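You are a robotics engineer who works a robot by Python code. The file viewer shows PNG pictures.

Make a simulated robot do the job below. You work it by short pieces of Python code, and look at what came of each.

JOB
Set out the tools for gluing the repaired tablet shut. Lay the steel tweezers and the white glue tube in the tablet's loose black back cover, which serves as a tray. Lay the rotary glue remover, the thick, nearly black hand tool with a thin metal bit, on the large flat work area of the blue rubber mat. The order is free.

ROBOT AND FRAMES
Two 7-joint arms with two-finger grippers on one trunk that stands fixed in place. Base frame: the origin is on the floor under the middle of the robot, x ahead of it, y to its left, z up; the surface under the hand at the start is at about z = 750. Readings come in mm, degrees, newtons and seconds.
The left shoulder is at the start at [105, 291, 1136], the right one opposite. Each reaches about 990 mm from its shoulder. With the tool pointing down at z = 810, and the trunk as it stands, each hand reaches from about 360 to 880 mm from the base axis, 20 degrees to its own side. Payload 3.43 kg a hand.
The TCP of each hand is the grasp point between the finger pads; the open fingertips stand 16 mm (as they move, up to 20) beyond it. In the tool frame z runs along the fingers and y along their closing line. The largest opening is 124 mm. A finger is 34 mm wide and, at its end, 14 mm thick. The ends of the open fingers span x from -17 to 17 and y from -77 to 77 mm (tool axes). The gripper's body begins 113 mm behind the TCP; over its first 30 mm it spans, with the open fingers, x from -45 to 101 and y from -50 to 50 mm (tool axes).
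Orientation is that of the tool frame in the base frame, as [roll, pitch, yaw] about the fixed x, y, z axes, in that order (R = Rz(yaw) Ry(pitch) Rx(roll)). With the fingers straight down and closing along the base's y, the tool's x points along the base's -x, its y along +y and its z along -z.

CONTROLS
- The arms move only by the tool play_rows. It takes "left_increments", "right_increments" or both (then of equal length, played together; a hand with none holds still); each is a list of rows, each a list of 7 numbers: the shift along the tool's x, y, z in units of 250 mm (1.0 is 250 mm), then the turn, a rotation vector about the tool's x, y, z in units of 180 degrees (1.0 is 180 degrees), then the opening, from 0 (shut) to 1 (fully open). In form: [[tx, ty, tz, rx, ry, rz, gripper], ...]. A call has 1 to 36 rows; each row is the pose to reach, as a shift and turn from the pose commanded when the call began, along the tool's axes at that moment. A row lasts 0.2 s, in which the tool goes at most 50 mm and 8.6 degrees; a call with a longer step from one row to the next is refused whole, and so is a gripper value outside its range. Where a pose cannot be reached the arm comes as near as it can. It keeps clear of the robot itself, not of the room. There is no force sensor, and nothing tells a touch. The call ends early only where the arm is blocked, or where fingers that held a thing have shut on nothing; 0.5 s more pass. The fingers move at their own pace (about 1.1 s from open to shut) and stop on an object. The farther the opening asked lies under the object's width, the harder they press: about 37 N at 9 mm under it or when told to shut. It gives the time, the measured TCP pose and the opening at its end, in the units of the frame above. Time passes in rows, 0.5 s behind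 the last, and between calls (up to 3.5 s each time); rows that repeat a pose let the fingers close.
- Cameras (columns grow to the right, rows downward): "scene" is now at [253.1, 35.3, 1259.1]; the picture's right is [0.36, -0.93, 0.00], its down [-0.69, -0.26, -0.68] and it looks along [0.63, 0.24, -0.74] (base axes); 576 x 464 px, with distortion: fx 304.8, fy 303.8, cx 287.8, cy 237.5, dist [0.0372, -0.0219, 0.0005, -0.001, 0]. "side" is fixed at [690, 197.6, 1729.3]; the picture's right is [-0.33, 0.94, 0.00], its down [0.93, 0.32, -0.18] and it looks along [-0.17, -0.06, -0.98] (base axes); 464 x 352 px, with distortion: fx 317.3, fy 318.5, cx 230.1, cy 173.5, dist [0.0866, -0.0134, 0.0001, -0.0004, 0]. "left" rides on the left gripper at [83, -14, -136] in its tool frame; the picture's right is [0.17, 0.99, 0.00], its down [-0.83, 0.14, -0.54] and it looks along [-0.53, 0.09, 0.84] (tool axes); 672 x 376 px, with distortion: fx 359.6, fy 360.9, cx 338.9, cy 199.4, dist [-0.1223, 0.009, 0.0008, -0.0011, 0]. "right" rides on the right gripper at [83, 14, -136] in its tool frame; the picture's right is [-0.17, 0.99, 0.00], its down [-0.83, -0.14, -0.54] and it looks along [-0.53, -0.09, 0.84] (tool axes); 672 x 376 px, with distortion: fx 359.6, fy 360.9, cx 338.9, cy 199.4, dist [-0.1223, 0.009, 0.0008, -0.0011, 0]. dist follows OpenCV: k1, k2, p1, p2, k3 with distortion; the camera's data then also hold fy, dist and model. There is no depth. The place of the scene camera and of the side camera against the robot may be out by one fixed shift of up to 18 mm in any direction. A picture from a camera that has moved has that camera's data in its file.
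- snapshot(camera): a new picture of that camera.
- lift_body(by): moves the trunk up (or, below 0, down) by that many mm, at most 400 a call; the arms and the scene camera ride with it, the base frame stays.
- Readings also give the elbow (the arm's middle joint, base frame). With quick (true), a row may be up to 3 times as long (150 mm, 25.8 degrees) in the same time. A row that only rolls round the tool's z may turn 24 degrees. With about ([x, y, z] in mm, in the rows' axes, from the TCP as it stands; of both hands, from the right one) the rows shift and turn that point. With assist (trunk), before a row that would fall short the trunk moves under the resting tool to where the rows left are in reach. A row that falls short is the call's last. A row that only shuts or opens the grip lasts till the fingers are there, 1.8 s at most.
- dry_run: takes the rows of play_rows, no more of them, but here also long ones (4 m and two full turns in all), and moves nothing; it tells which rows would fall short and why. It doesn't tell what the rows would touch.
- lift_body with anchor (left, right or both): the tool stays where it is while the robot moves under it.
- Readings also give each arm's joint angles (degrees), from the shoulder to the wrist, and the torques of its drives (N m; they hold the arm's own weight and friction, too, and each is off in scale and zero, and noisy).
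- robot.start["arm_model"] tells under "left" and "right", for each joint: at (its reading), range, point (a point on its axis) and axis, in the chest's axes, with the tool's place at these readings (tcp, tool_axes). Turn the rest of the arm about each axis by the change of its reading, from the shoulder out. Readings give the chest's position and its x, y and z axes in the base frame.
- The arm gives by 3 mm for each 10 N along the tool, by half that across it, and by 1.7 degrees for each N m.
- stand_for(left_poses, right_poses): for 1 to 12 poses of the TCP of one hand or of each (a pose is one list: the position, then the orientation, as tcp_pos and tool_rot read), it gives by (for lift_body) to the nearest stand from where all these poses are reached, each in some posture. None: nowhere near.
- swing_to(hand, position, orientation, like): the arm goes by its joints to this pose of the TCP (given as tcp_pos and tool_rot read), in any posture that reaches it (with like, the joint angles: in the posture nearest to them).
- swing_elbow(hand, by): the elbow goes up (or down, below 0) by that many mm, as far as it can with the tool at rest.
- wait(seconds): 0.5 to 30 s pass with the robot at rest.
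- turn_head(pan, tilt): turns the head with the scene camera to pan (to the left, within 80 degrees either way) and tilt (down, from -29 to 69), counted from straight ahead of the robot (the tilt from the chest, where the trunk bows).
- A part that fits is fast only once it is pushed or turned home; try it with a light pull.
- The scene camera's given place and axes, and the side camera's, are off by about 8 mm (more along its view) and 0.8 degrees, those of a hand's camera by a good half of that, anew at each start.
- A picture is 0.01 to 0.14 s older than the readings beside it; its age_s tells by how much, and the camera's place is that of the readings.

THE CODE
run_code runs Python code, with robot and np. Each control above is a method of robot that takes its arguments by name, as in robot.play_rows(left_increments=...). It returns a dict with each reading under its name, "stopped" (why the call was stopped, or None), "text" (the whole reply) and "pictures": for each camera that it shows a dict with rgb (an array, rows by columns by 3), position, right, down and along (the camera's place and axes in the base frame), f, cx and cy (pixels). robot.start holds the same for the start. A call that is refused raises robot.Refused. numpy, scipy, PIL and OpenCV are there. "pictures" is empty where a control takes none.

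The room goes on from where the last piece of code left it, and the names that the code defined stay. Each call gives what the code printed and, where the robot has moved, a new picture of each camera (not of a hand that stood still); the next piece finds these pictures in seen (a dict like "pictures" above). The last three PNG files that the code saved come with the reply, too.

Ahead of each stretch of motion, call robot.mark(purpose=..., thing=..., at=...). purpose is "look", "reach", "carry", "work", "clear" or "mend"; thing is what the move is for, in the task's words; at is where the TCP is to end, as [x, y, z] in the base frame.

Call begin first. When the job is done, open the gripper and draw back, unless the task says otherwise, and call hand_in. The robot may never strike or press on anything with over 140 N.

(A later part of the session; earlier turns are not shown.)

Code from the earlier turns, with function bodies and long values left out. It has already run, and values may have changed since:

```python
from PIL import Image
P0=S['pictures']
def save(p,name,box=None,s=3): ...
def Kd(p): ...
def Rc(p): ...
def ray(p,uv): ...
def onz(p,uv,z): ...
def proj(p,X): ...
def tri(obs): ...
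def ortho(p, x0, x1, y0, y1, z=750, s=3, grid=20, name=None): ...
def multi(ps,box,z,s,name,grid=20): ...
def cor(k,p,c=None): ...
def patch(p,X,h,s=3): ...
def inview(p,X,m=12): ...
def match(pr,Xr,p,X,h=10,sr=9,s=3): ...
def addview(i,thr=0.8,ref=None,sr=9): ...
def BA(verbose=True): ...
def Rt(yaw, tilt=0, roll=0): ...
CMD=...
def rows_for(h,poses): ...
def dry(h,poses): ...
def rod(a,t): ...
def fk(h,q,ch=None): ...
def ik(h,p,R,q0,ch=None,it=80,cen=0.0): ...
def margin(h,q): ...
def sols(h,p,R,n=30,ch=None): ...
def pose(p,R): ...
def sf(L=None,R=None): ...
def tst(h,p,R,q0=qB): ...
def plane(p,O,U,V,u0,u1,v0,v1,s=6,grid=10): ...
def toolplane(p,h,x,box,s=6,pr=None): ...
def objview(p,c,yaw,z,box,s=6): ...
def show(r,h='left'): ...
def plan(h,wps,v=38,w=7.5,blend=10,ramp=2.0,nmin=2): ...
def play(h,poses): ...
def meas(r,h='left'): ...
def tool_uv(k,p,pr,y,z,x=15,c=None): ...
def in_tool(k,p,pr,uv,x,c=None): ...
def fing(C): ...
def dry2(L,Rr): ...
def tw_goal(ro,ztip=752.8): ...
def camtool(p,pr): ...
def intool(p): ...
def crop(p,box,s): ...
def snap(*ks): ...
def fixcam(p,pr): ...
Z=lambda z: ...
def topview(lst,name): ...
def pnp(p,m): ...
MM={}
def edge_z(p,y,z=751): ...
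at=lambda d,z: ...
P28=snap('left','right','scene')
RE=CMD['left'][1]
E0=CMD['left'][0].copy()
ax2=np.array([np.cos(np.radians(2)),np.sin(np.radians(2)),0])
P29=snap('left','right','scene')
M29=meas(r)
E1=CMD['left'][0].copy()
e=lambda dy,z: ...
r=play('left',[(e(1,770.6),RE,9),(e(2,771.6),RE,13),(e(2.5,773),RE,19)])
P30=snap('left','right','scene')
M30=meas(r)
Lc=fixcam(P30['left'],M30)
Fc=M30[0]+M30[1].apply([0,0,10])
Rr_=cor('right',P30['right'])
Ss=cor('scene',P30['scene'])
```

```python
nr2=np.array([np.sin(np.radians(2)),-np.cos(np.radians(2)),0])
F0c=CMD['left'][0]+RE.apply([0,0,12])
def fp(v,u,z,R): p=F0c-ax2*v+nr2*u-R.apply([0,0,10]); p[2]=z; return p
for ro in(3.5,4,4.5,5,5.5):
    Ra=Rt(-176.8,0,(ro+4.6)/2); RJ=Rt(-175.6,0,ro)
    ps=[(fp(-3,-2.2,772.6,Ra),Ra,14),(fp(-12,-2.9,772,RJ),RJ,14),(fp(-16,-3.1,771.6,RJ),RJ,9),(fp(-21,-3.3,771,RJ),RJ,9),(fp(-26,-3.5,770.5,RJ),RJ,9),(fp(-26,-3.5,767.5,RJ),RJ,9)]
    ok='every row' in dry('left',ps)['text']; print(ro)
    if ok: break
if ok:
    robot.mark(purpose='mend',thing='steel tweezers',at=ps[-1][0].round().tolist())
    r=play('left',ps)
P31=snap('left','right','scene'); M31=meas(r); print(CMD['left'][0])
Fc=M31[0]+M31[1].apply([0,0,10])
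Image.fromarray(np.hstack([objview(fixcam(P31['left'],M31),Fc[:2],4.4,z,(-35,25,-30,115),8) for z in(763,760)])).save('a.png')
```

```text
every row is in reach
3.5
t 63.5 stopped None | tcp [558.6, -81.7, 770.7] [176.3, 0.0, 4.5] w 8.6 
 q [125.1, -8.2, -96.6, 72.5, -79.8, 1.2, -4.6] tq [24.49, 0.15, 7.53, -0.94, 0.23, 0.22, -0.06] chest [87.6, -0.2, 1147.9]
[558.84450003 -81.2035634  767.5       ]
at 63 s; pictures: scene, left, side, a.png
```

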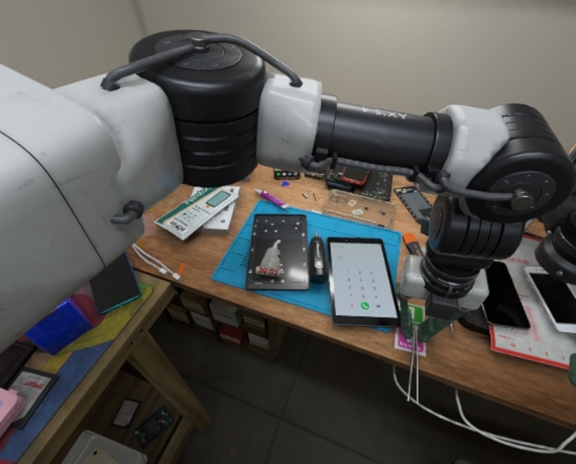

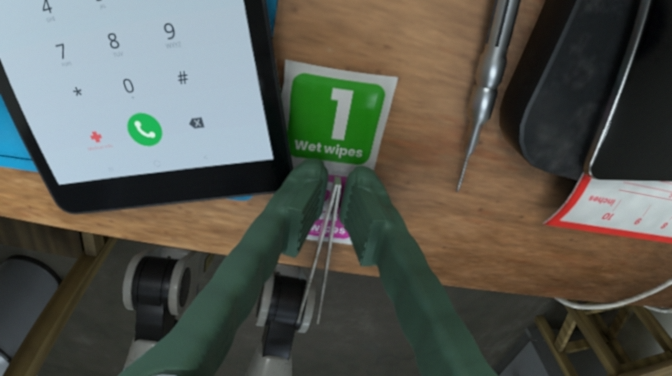

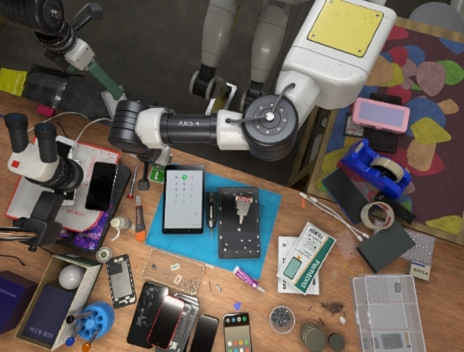

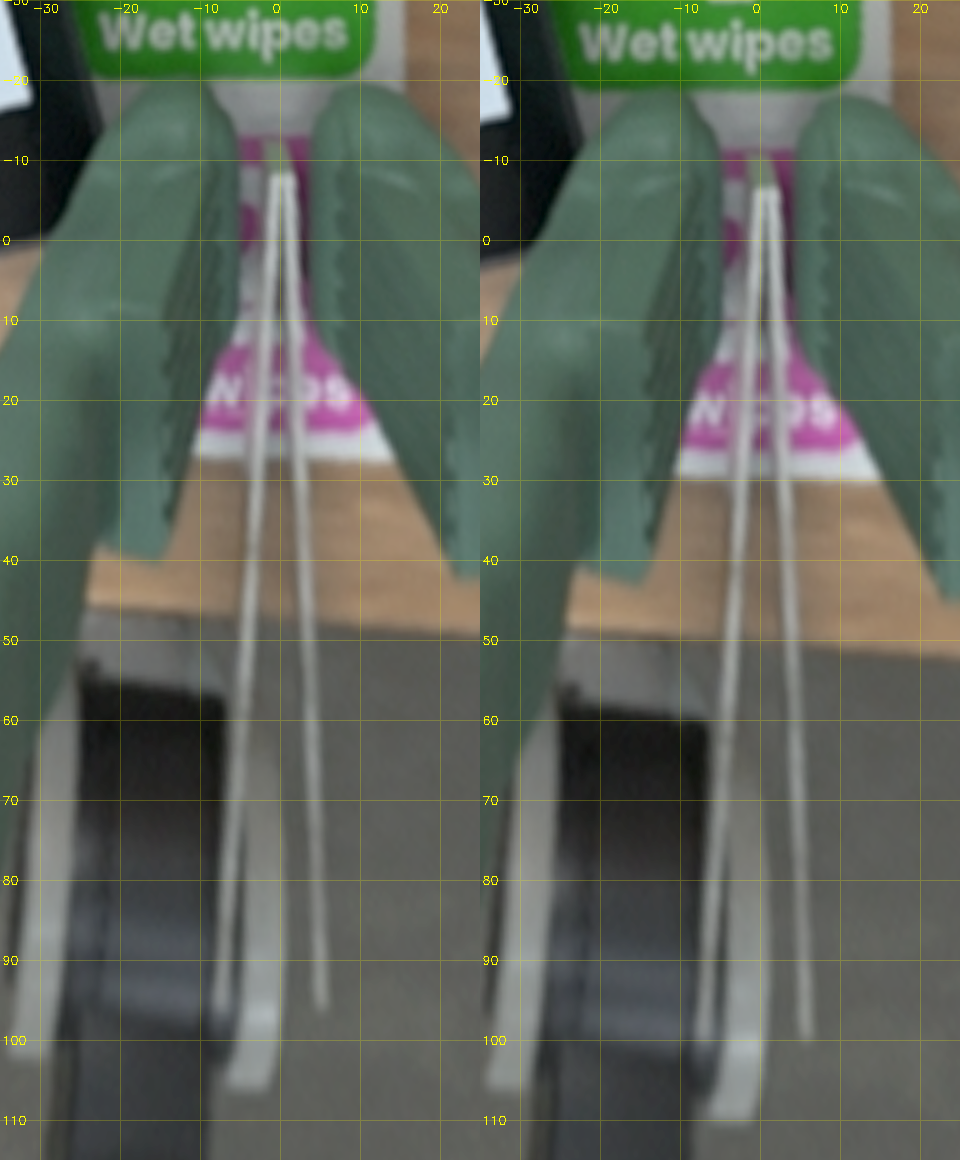

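```python
MM[31],n=pnp(P31,M31); print(MM[31][0].round(1),n)
multi([fixcam(P31['left'],MM[31]),cor('right',P31['right']),cor('scene',P31['scene'])],(490,600,-120,-45),763,8,'a.png',grid=10)
```

```text
[557.4 -82.  769.9] 12
at 63 s; pictures: a.png
```

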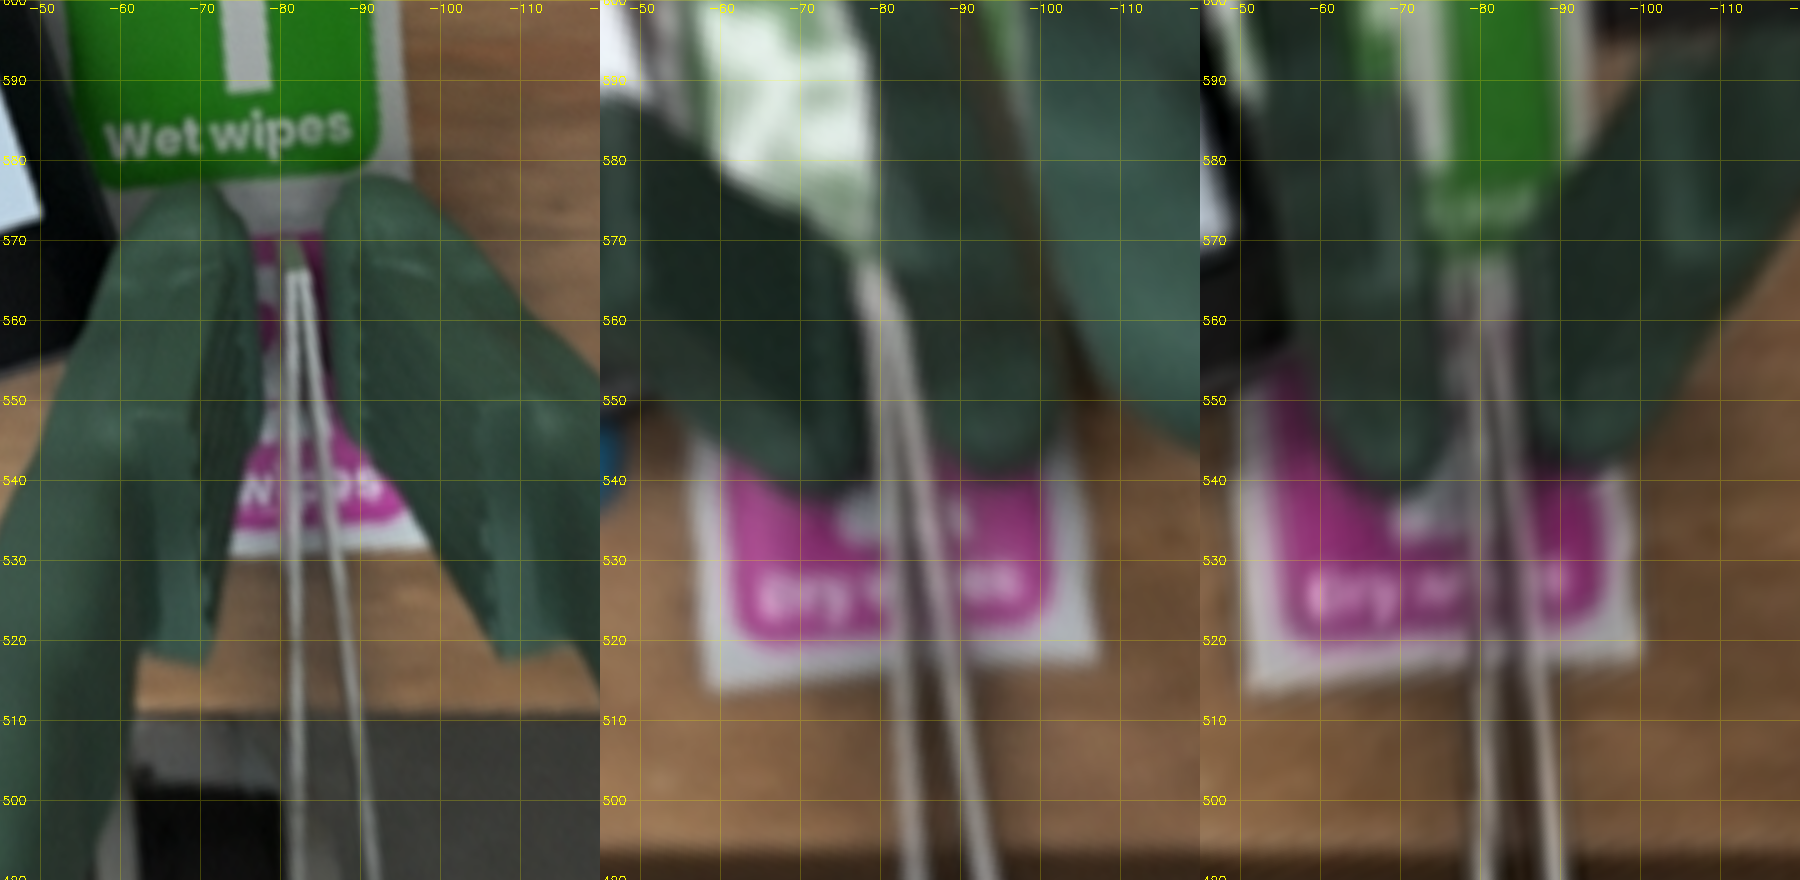

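```python
J0=CMD['left'][0]+[0,-0.3,-0.8]
r=play('left',[(J0,RJ,0),(J0,RJ,0)])
P32=snap('left','right','scene'); M32=meas(r); MM[32],n=pnp(P32,M32); print(MM[32][0].round(1),n)
multi([fixcam(P32['left'],MM[32]),cor('right',P32['right']),cor('scene',P32['scene'])],(430,600,-120,-45),758,7,'a.png',grid=10)
```

```text
t 64.2 stopped None | tcp [559.5, -79.9, 768.1] [176.4, 0.0, 4.6] w 3.0 
 q [125.0, -8.2, -96.7, 72.5, -79.8, 1.1, -4.6] tq [23.43, -0.15, 8.02, -1.13, 0.77, 0.1, -0.06] chest [87.9, -0.2, 1147.8]
[557.8 -81.3 768.7] 12
at 64 s; pictures: scene, left, side, a.png
```

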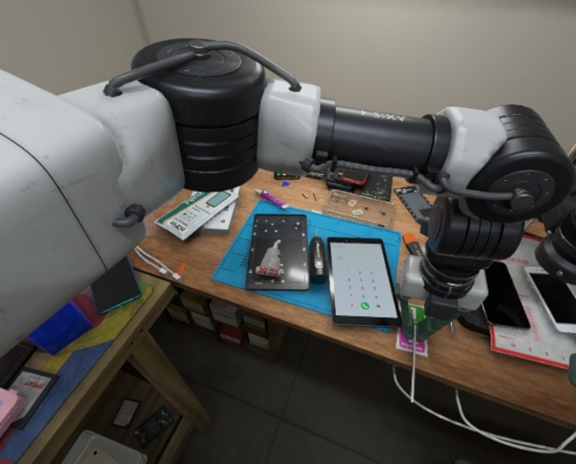

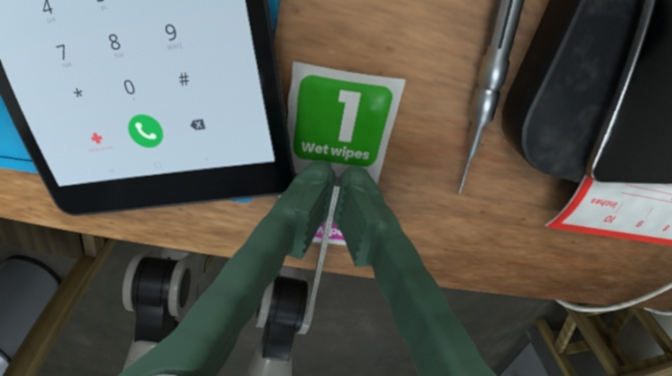

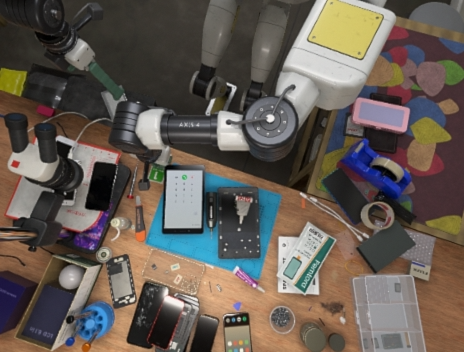

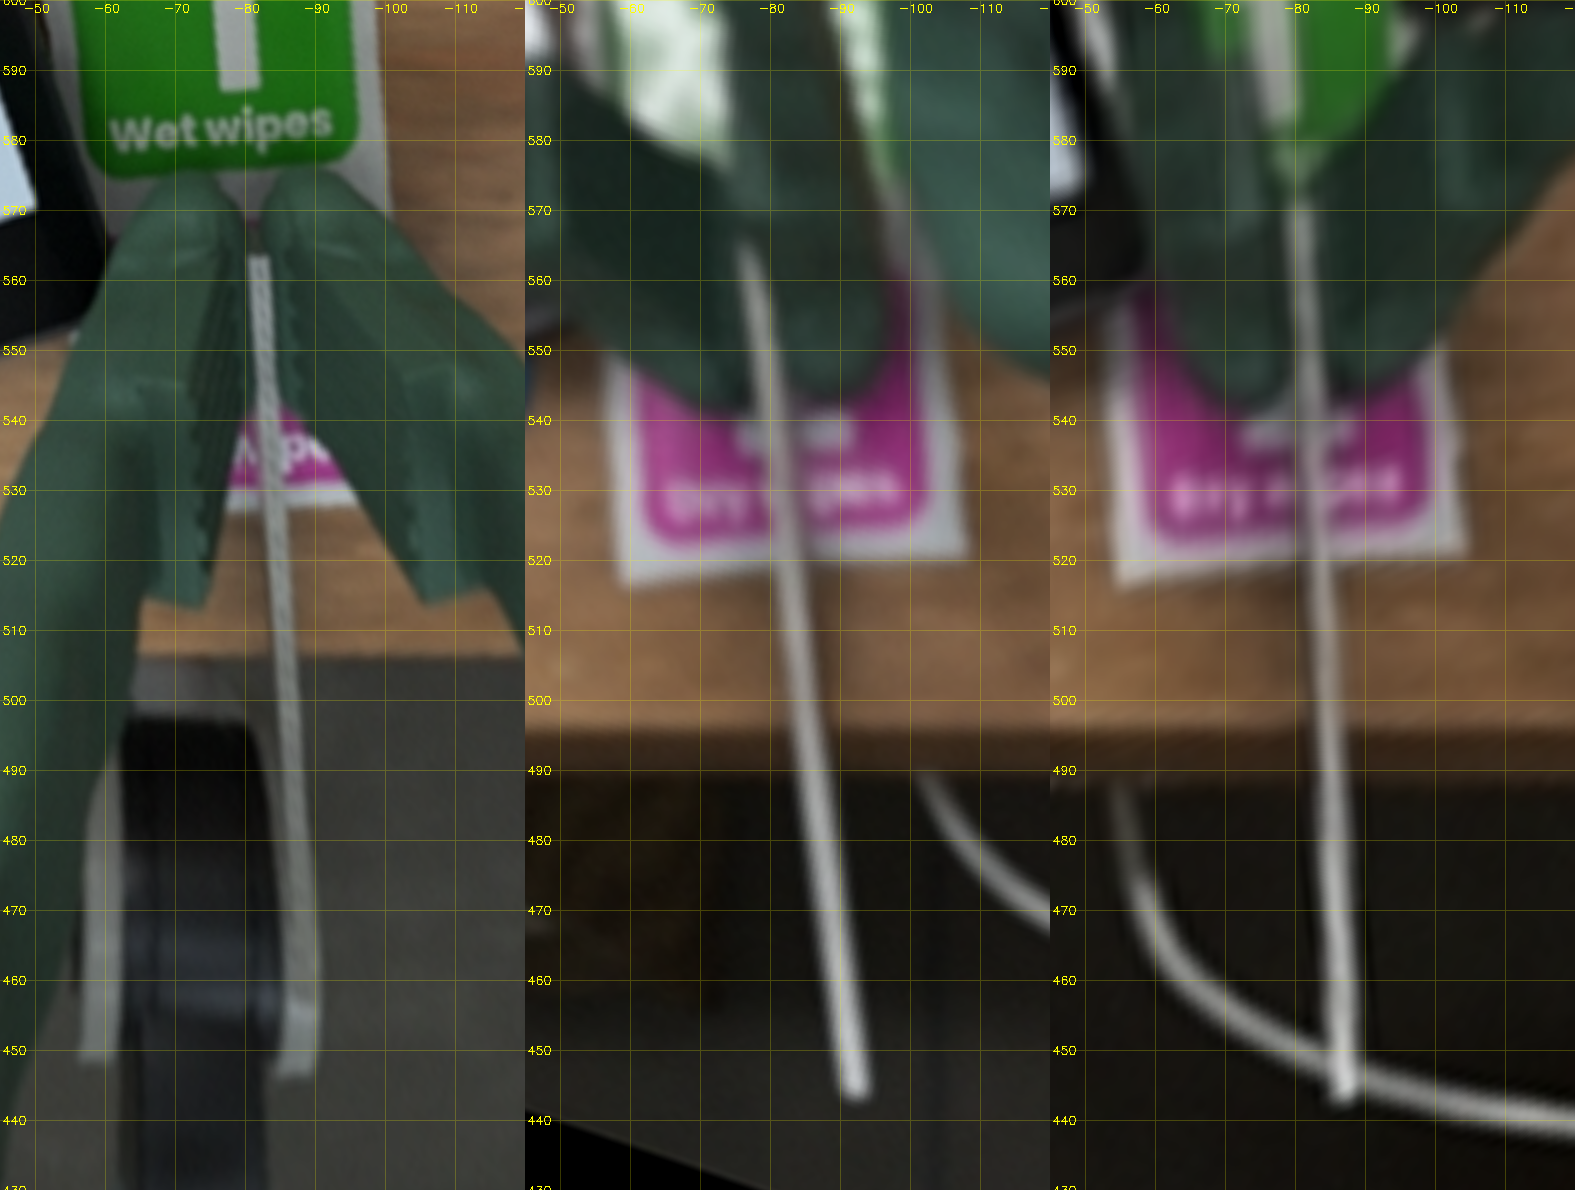

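```python
for ro in(4.5,5,5.5,6,7):
    Rm=Rt(-174,3,(3.5+ro)/2); Rn=Rt(-165.5,3.5,ro)
    ps=plan('left',[((565,-81.6,767.3),Rm,0),((596,-81,767.7),Rn,0)],v=10,w=3,blend=2)
    ps+=[(np.array([596,-81,772]),Rn,0),(np.array([597,-79,781]),Rt(-165.5,4,ro+.7),0),(np.array([598,-77,788]),Rt(-165.5,4.5,ro+1.2),0)]
    ok='every row' in dry('left',ps)['text']; print(ro,len(ps))
    if ok: break
if ok:
    robot.mark(purpose='mend',thing='wipe sachet under the steel tweezers',at=[598,-77,788])
    r=play('left',ps)
P33=snap('left','right','scene'); M33=meas(r)
multi([cor('right',P0['right']),fixcam(P33['left'],M33),cor('right',P33['right']),cor('scene',P33['scene'])],(460,670,-130,-30),752.5,4.5,'a.png',grid=10)
Image.fromarray(np.hstack([(255*(crop(p['left'],(280,130,390,360),5)/255.)**.7).astype(np.uint8) for p in(P32,P33)])).save('c.png')
```

```text
every row is in reach
4.5 10
t 66.6 stopped None | tcp [598.0, -77.6, 786.3] [174.4, 4.6, 14.7] w 3.0 
 q [125.7, -8.4, -94.7, 61.3, -80.5, 6.8, -5.0] tq [28.24, 0.77, 8.69, -0.42, 0.28, 0.33, 0.0] chest [88.9, -0.1, 1146.5]
at 67 s; pictures: scene, left, side, a.png, c.png
```

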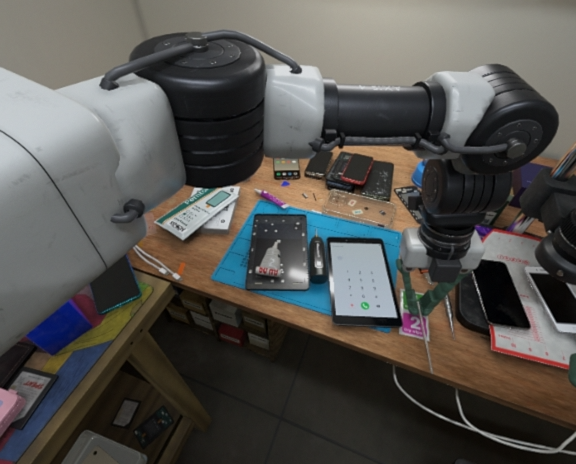

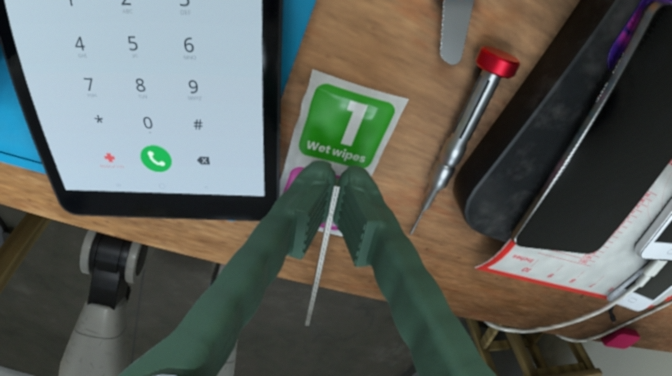

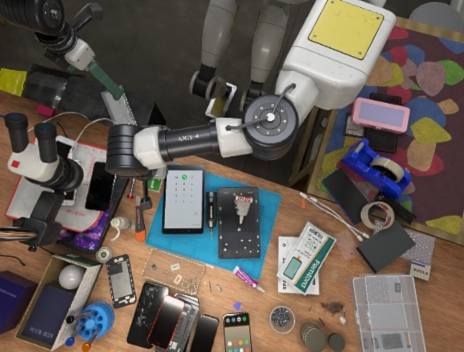

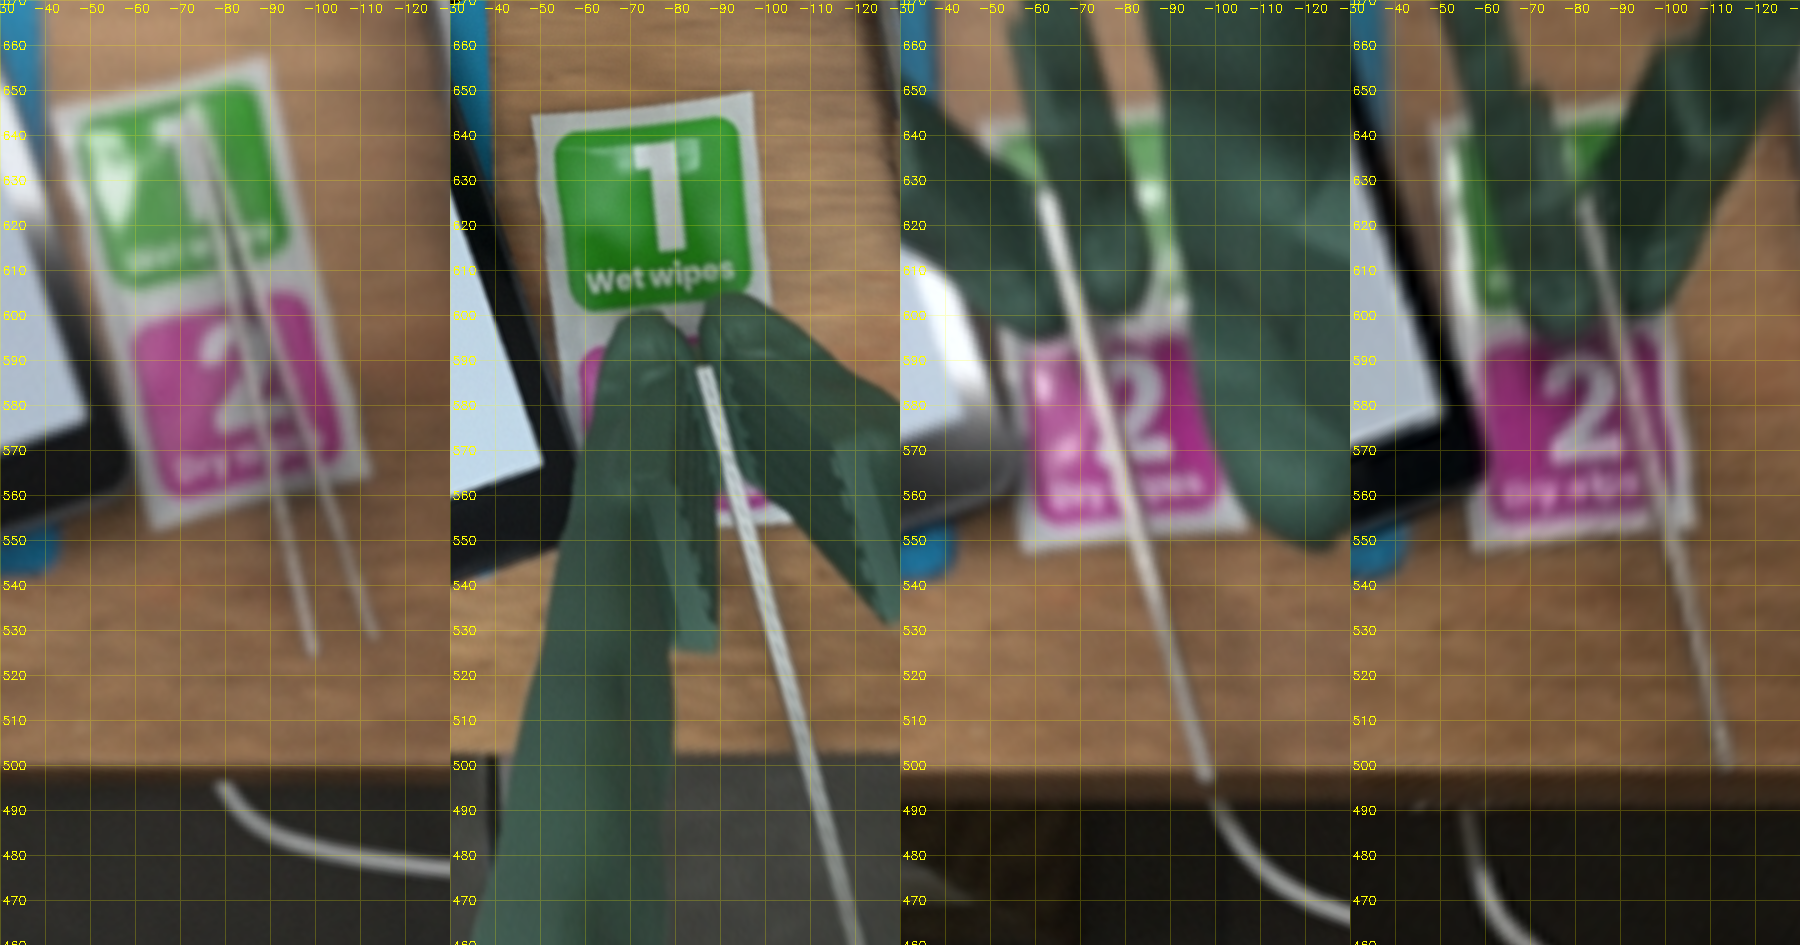

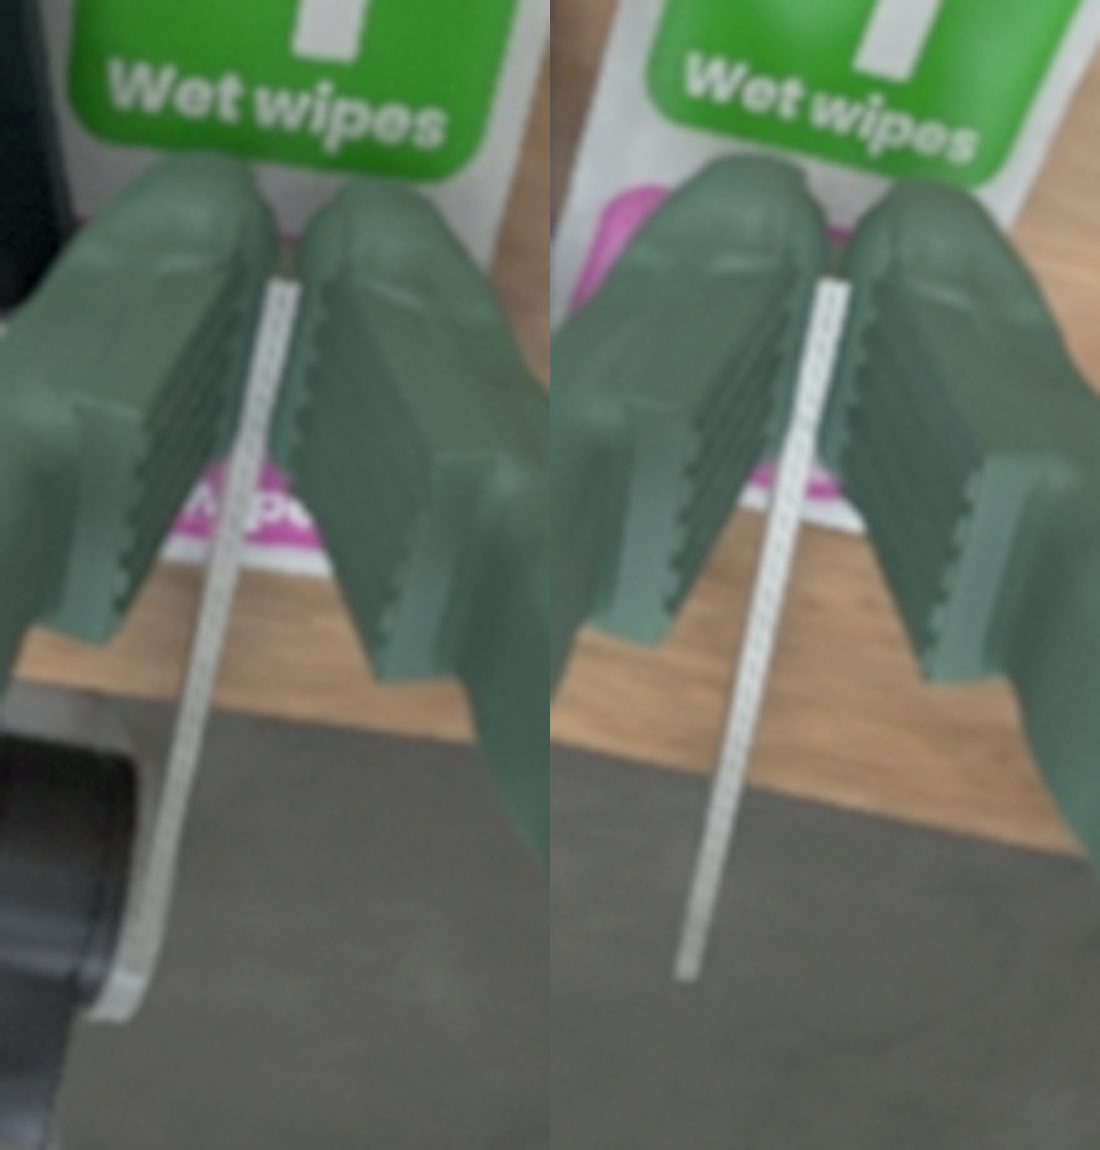

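```python
RF=Rt(-159.7,1.8,0)
ps=plan('left',[((608,-50,818),Rt(-164.5,4.5,5.5),0),((650,60,830),Rt(-162,4,2),0),((708,196,826),Rt(-159.7,2.5,0),0),((715,203,790),RF,0)],v=24,blend=10)
if 'every row' in dry('left',ps)['text']:
    robot.mark(purpose='carry',thing='steel tweezers',at=[715,203,772])
    r=play('left',ps)
P34=snap('left','scene'); M34=meas(r)
Image.fromarray(np.hstack([objview(p,(648.5,207.8),20.3,z,(-70,110,-115,115),3.3) for p,z in((fixcam(P34['left'],M34),757),(fixcam(P34['left'],M34),780),(cor('scene',P34['scene']),757))])).save('a.png')
```

```text
every row is in reach
t 70.4 stopped None | tcp [716.3, 203.9, 791.2] [-180.0, 1.8, 20.2] w 3.0 
 q [137.5, 11.3, -122.8, 61.4, -68.3, 25.7, -18.2] tq [30.67, 1.7, 6.62, -3.78, 0.09, -0.02, 0.14] chest [89.0, 0.6, 1145.8]
at 70 s; pictures: scene, left, side, a.png
```

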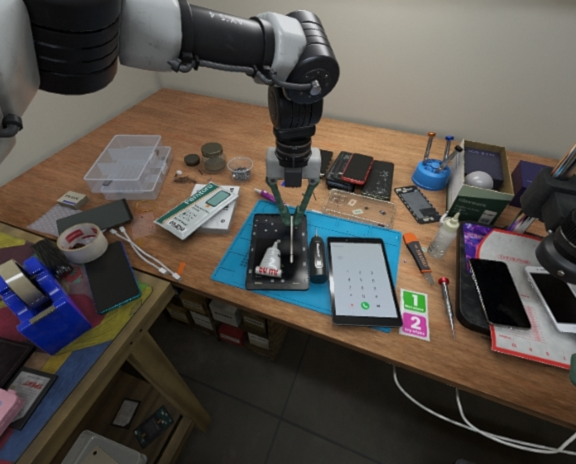

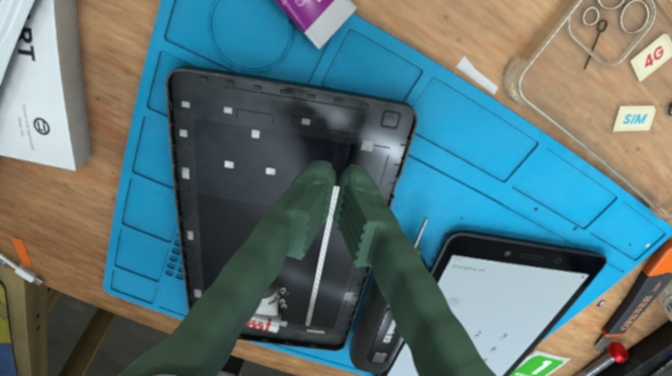

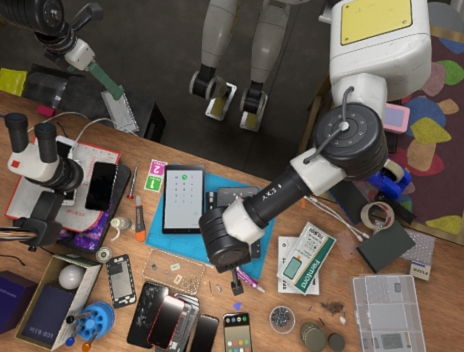

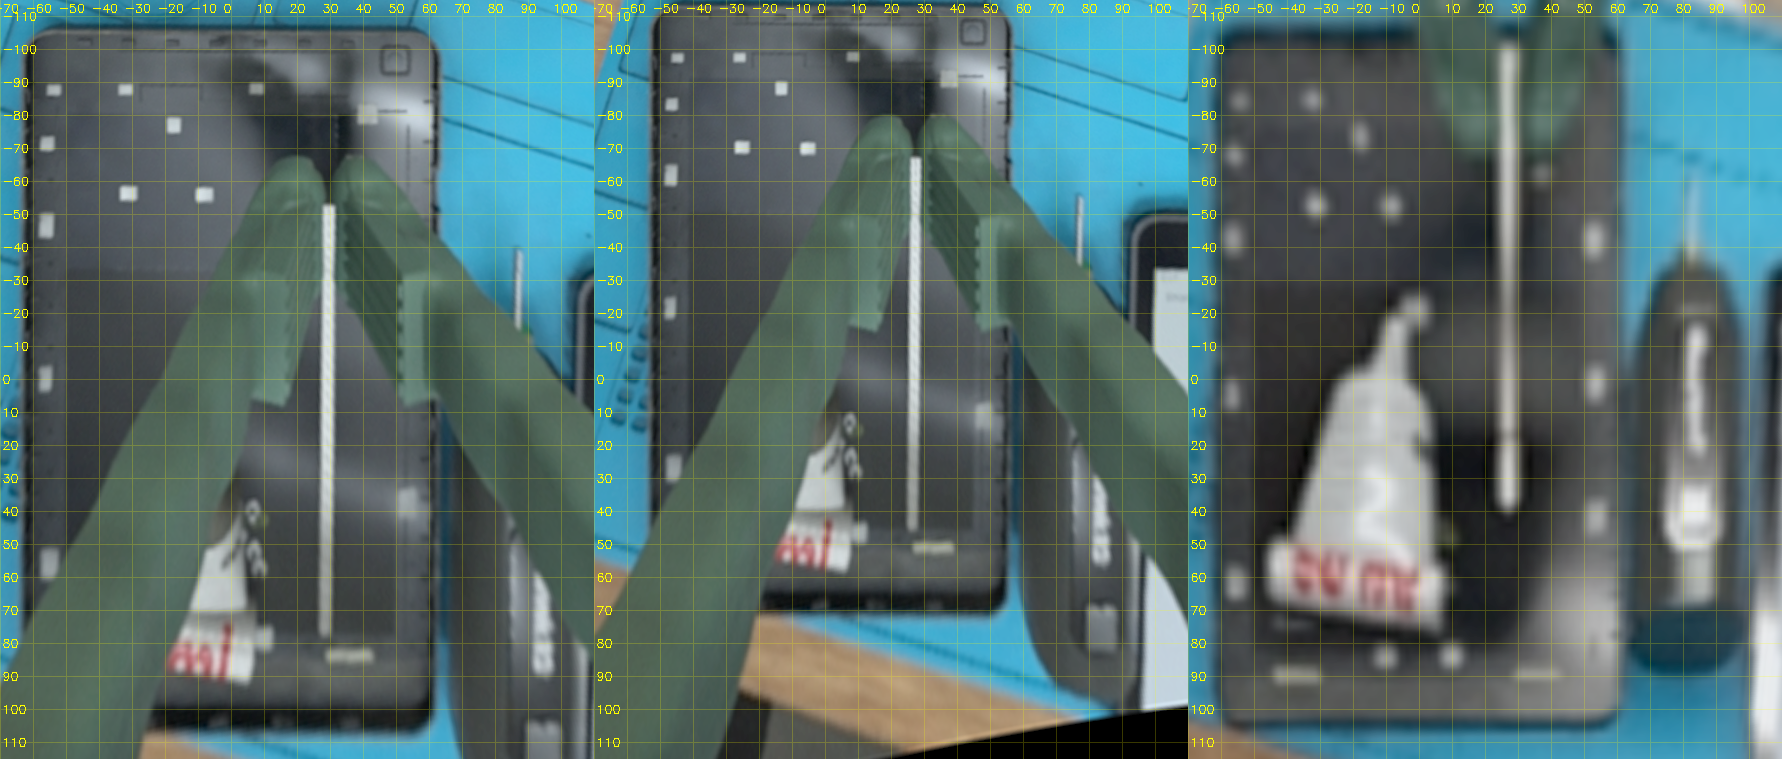

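```python
D3=np.array([715,203,771.2])
robot.mark(purpose='carry',thing='steel tweezers',at=D3.tolist())
r=play('left',plan('left',[(D3,RF,0)],v=12))
if not r['stopped'] and abs(meas(r)[0][2]-772)<2.5:
    robot.mark(purpose='clear',thing='steel tweezers',at=[715,203,773])
    r=play('left',[(D3+[0,0,.8],RF,7),(D3+[0,0,2],RF,13)])
P35=snap('left'); save(P35['left'],'a.png',(200,120,460,376),4)
```

```text
t 71.5 stopped None | tcp [715.2, 204.3, 773.0] [-180.0, 1.8, 20.2] w 3.0 
 q [135.6, 11.1, -123.0, 60.6, -67.1, 24.7, -18.3] tq [31.44, 0.87, 6.97, -3.56, 0.05, 0.02, 0.11] chest [88.9, 0.7, 1145.8]
t 72.6 stopped None | tcp [715.7, 202.3, 773.1] [179.9, 1.7, 20.2] w 12.6 
 q [135.8, 11.2, -122.9, 60.8, -67.2, 24.7, -18.2] tq [30.58, 0.81, 6.37, -3.9, -0.06, 0.21, 0.01] chest [88.9, 0.7, 1145.8]
at 73 s; pictures: scene, left, side, a.png
```

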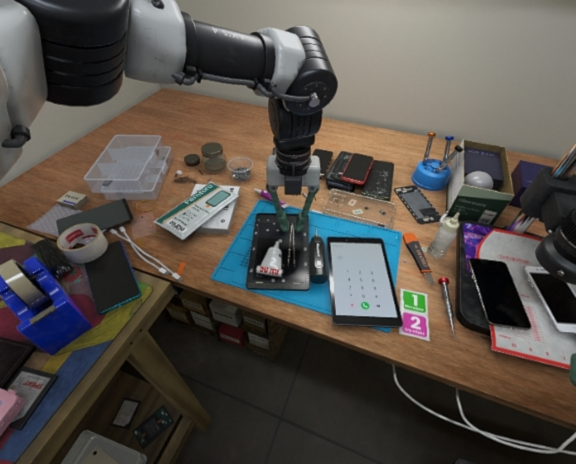

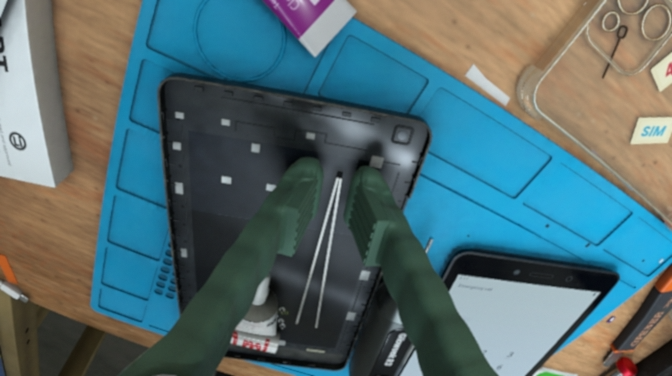

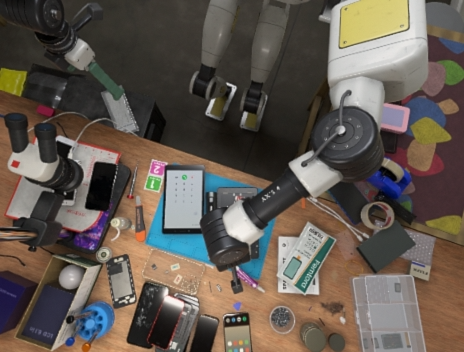

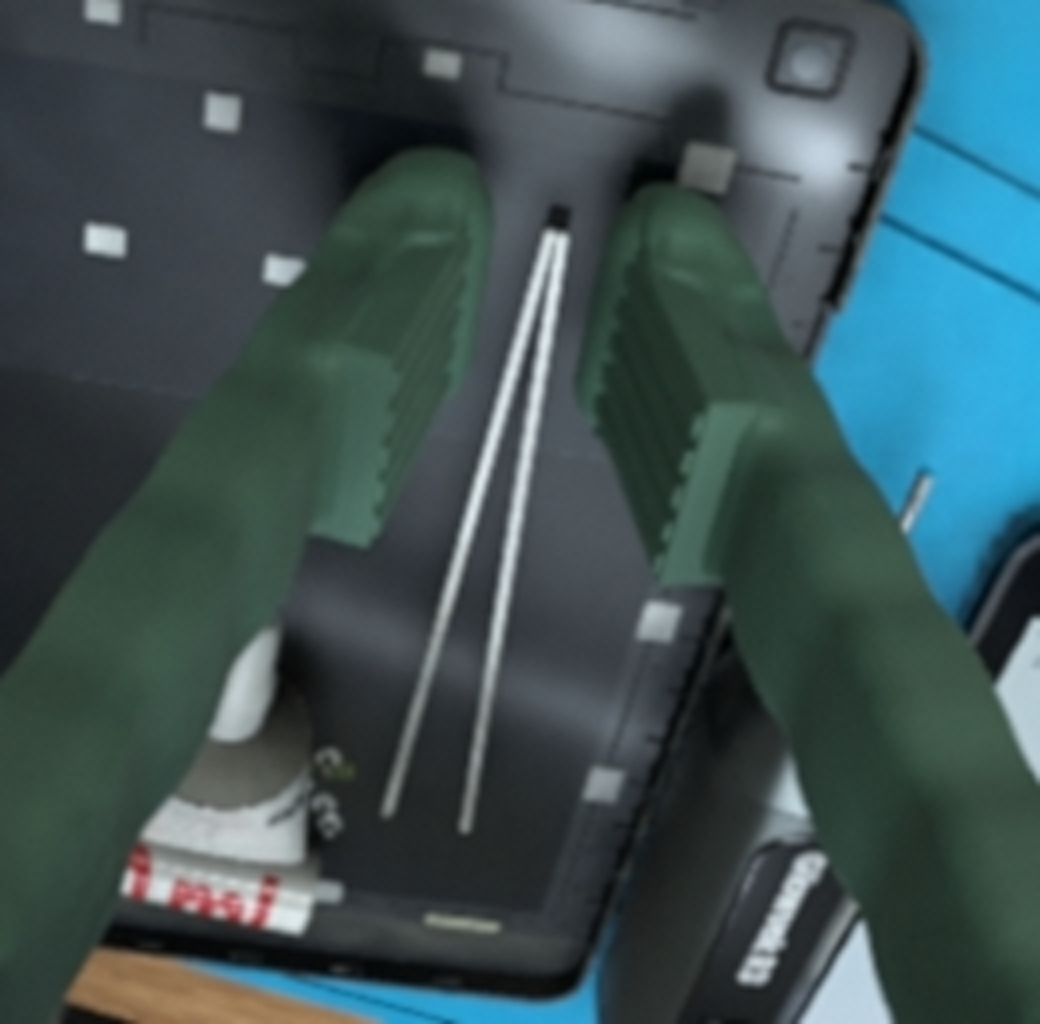

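```python
ps=plan('left',[((714,204,820),RF,13),((640,370,930),Rt(-159.7),124)],v=34,blend=12)
if 'every row' in dry('left',ps)['text']:
    robot.mark(purpose='clear',thing='steel tweezers',at=[640,370,930])
    r=play('left',ps)
PE=snap('scene','side','left')
multi([cor('side',P0['side']),cor('side',PE['side'])],(480,940,-160,440),755,1.5,'a.png',grid=0)
Image.fromarray(np.vstack([crop(p['scene'],(130,135,480,365),3) for p in(P0,PE)])).save('b.png')
save(PE['side'],'c.png',(135,150,300,300),7)
```

```text
every row is in reach
t 75.0 stopped None | tcp [639.7, 371.1, 930.7] [-180.0, -0.1, 20.2] w 123.6 
 q [156.2, 37.7, -121.3, 87.2, -79.4, 23.8, -24.5] tq [25.25, -4.37, 8.74, -3.91, -0.04, 0.16, -0.04] chest [88.7, 0.1, 1149.5]
at 75 s; pictures: scene, left, side, a.png, b.png, c.png
```

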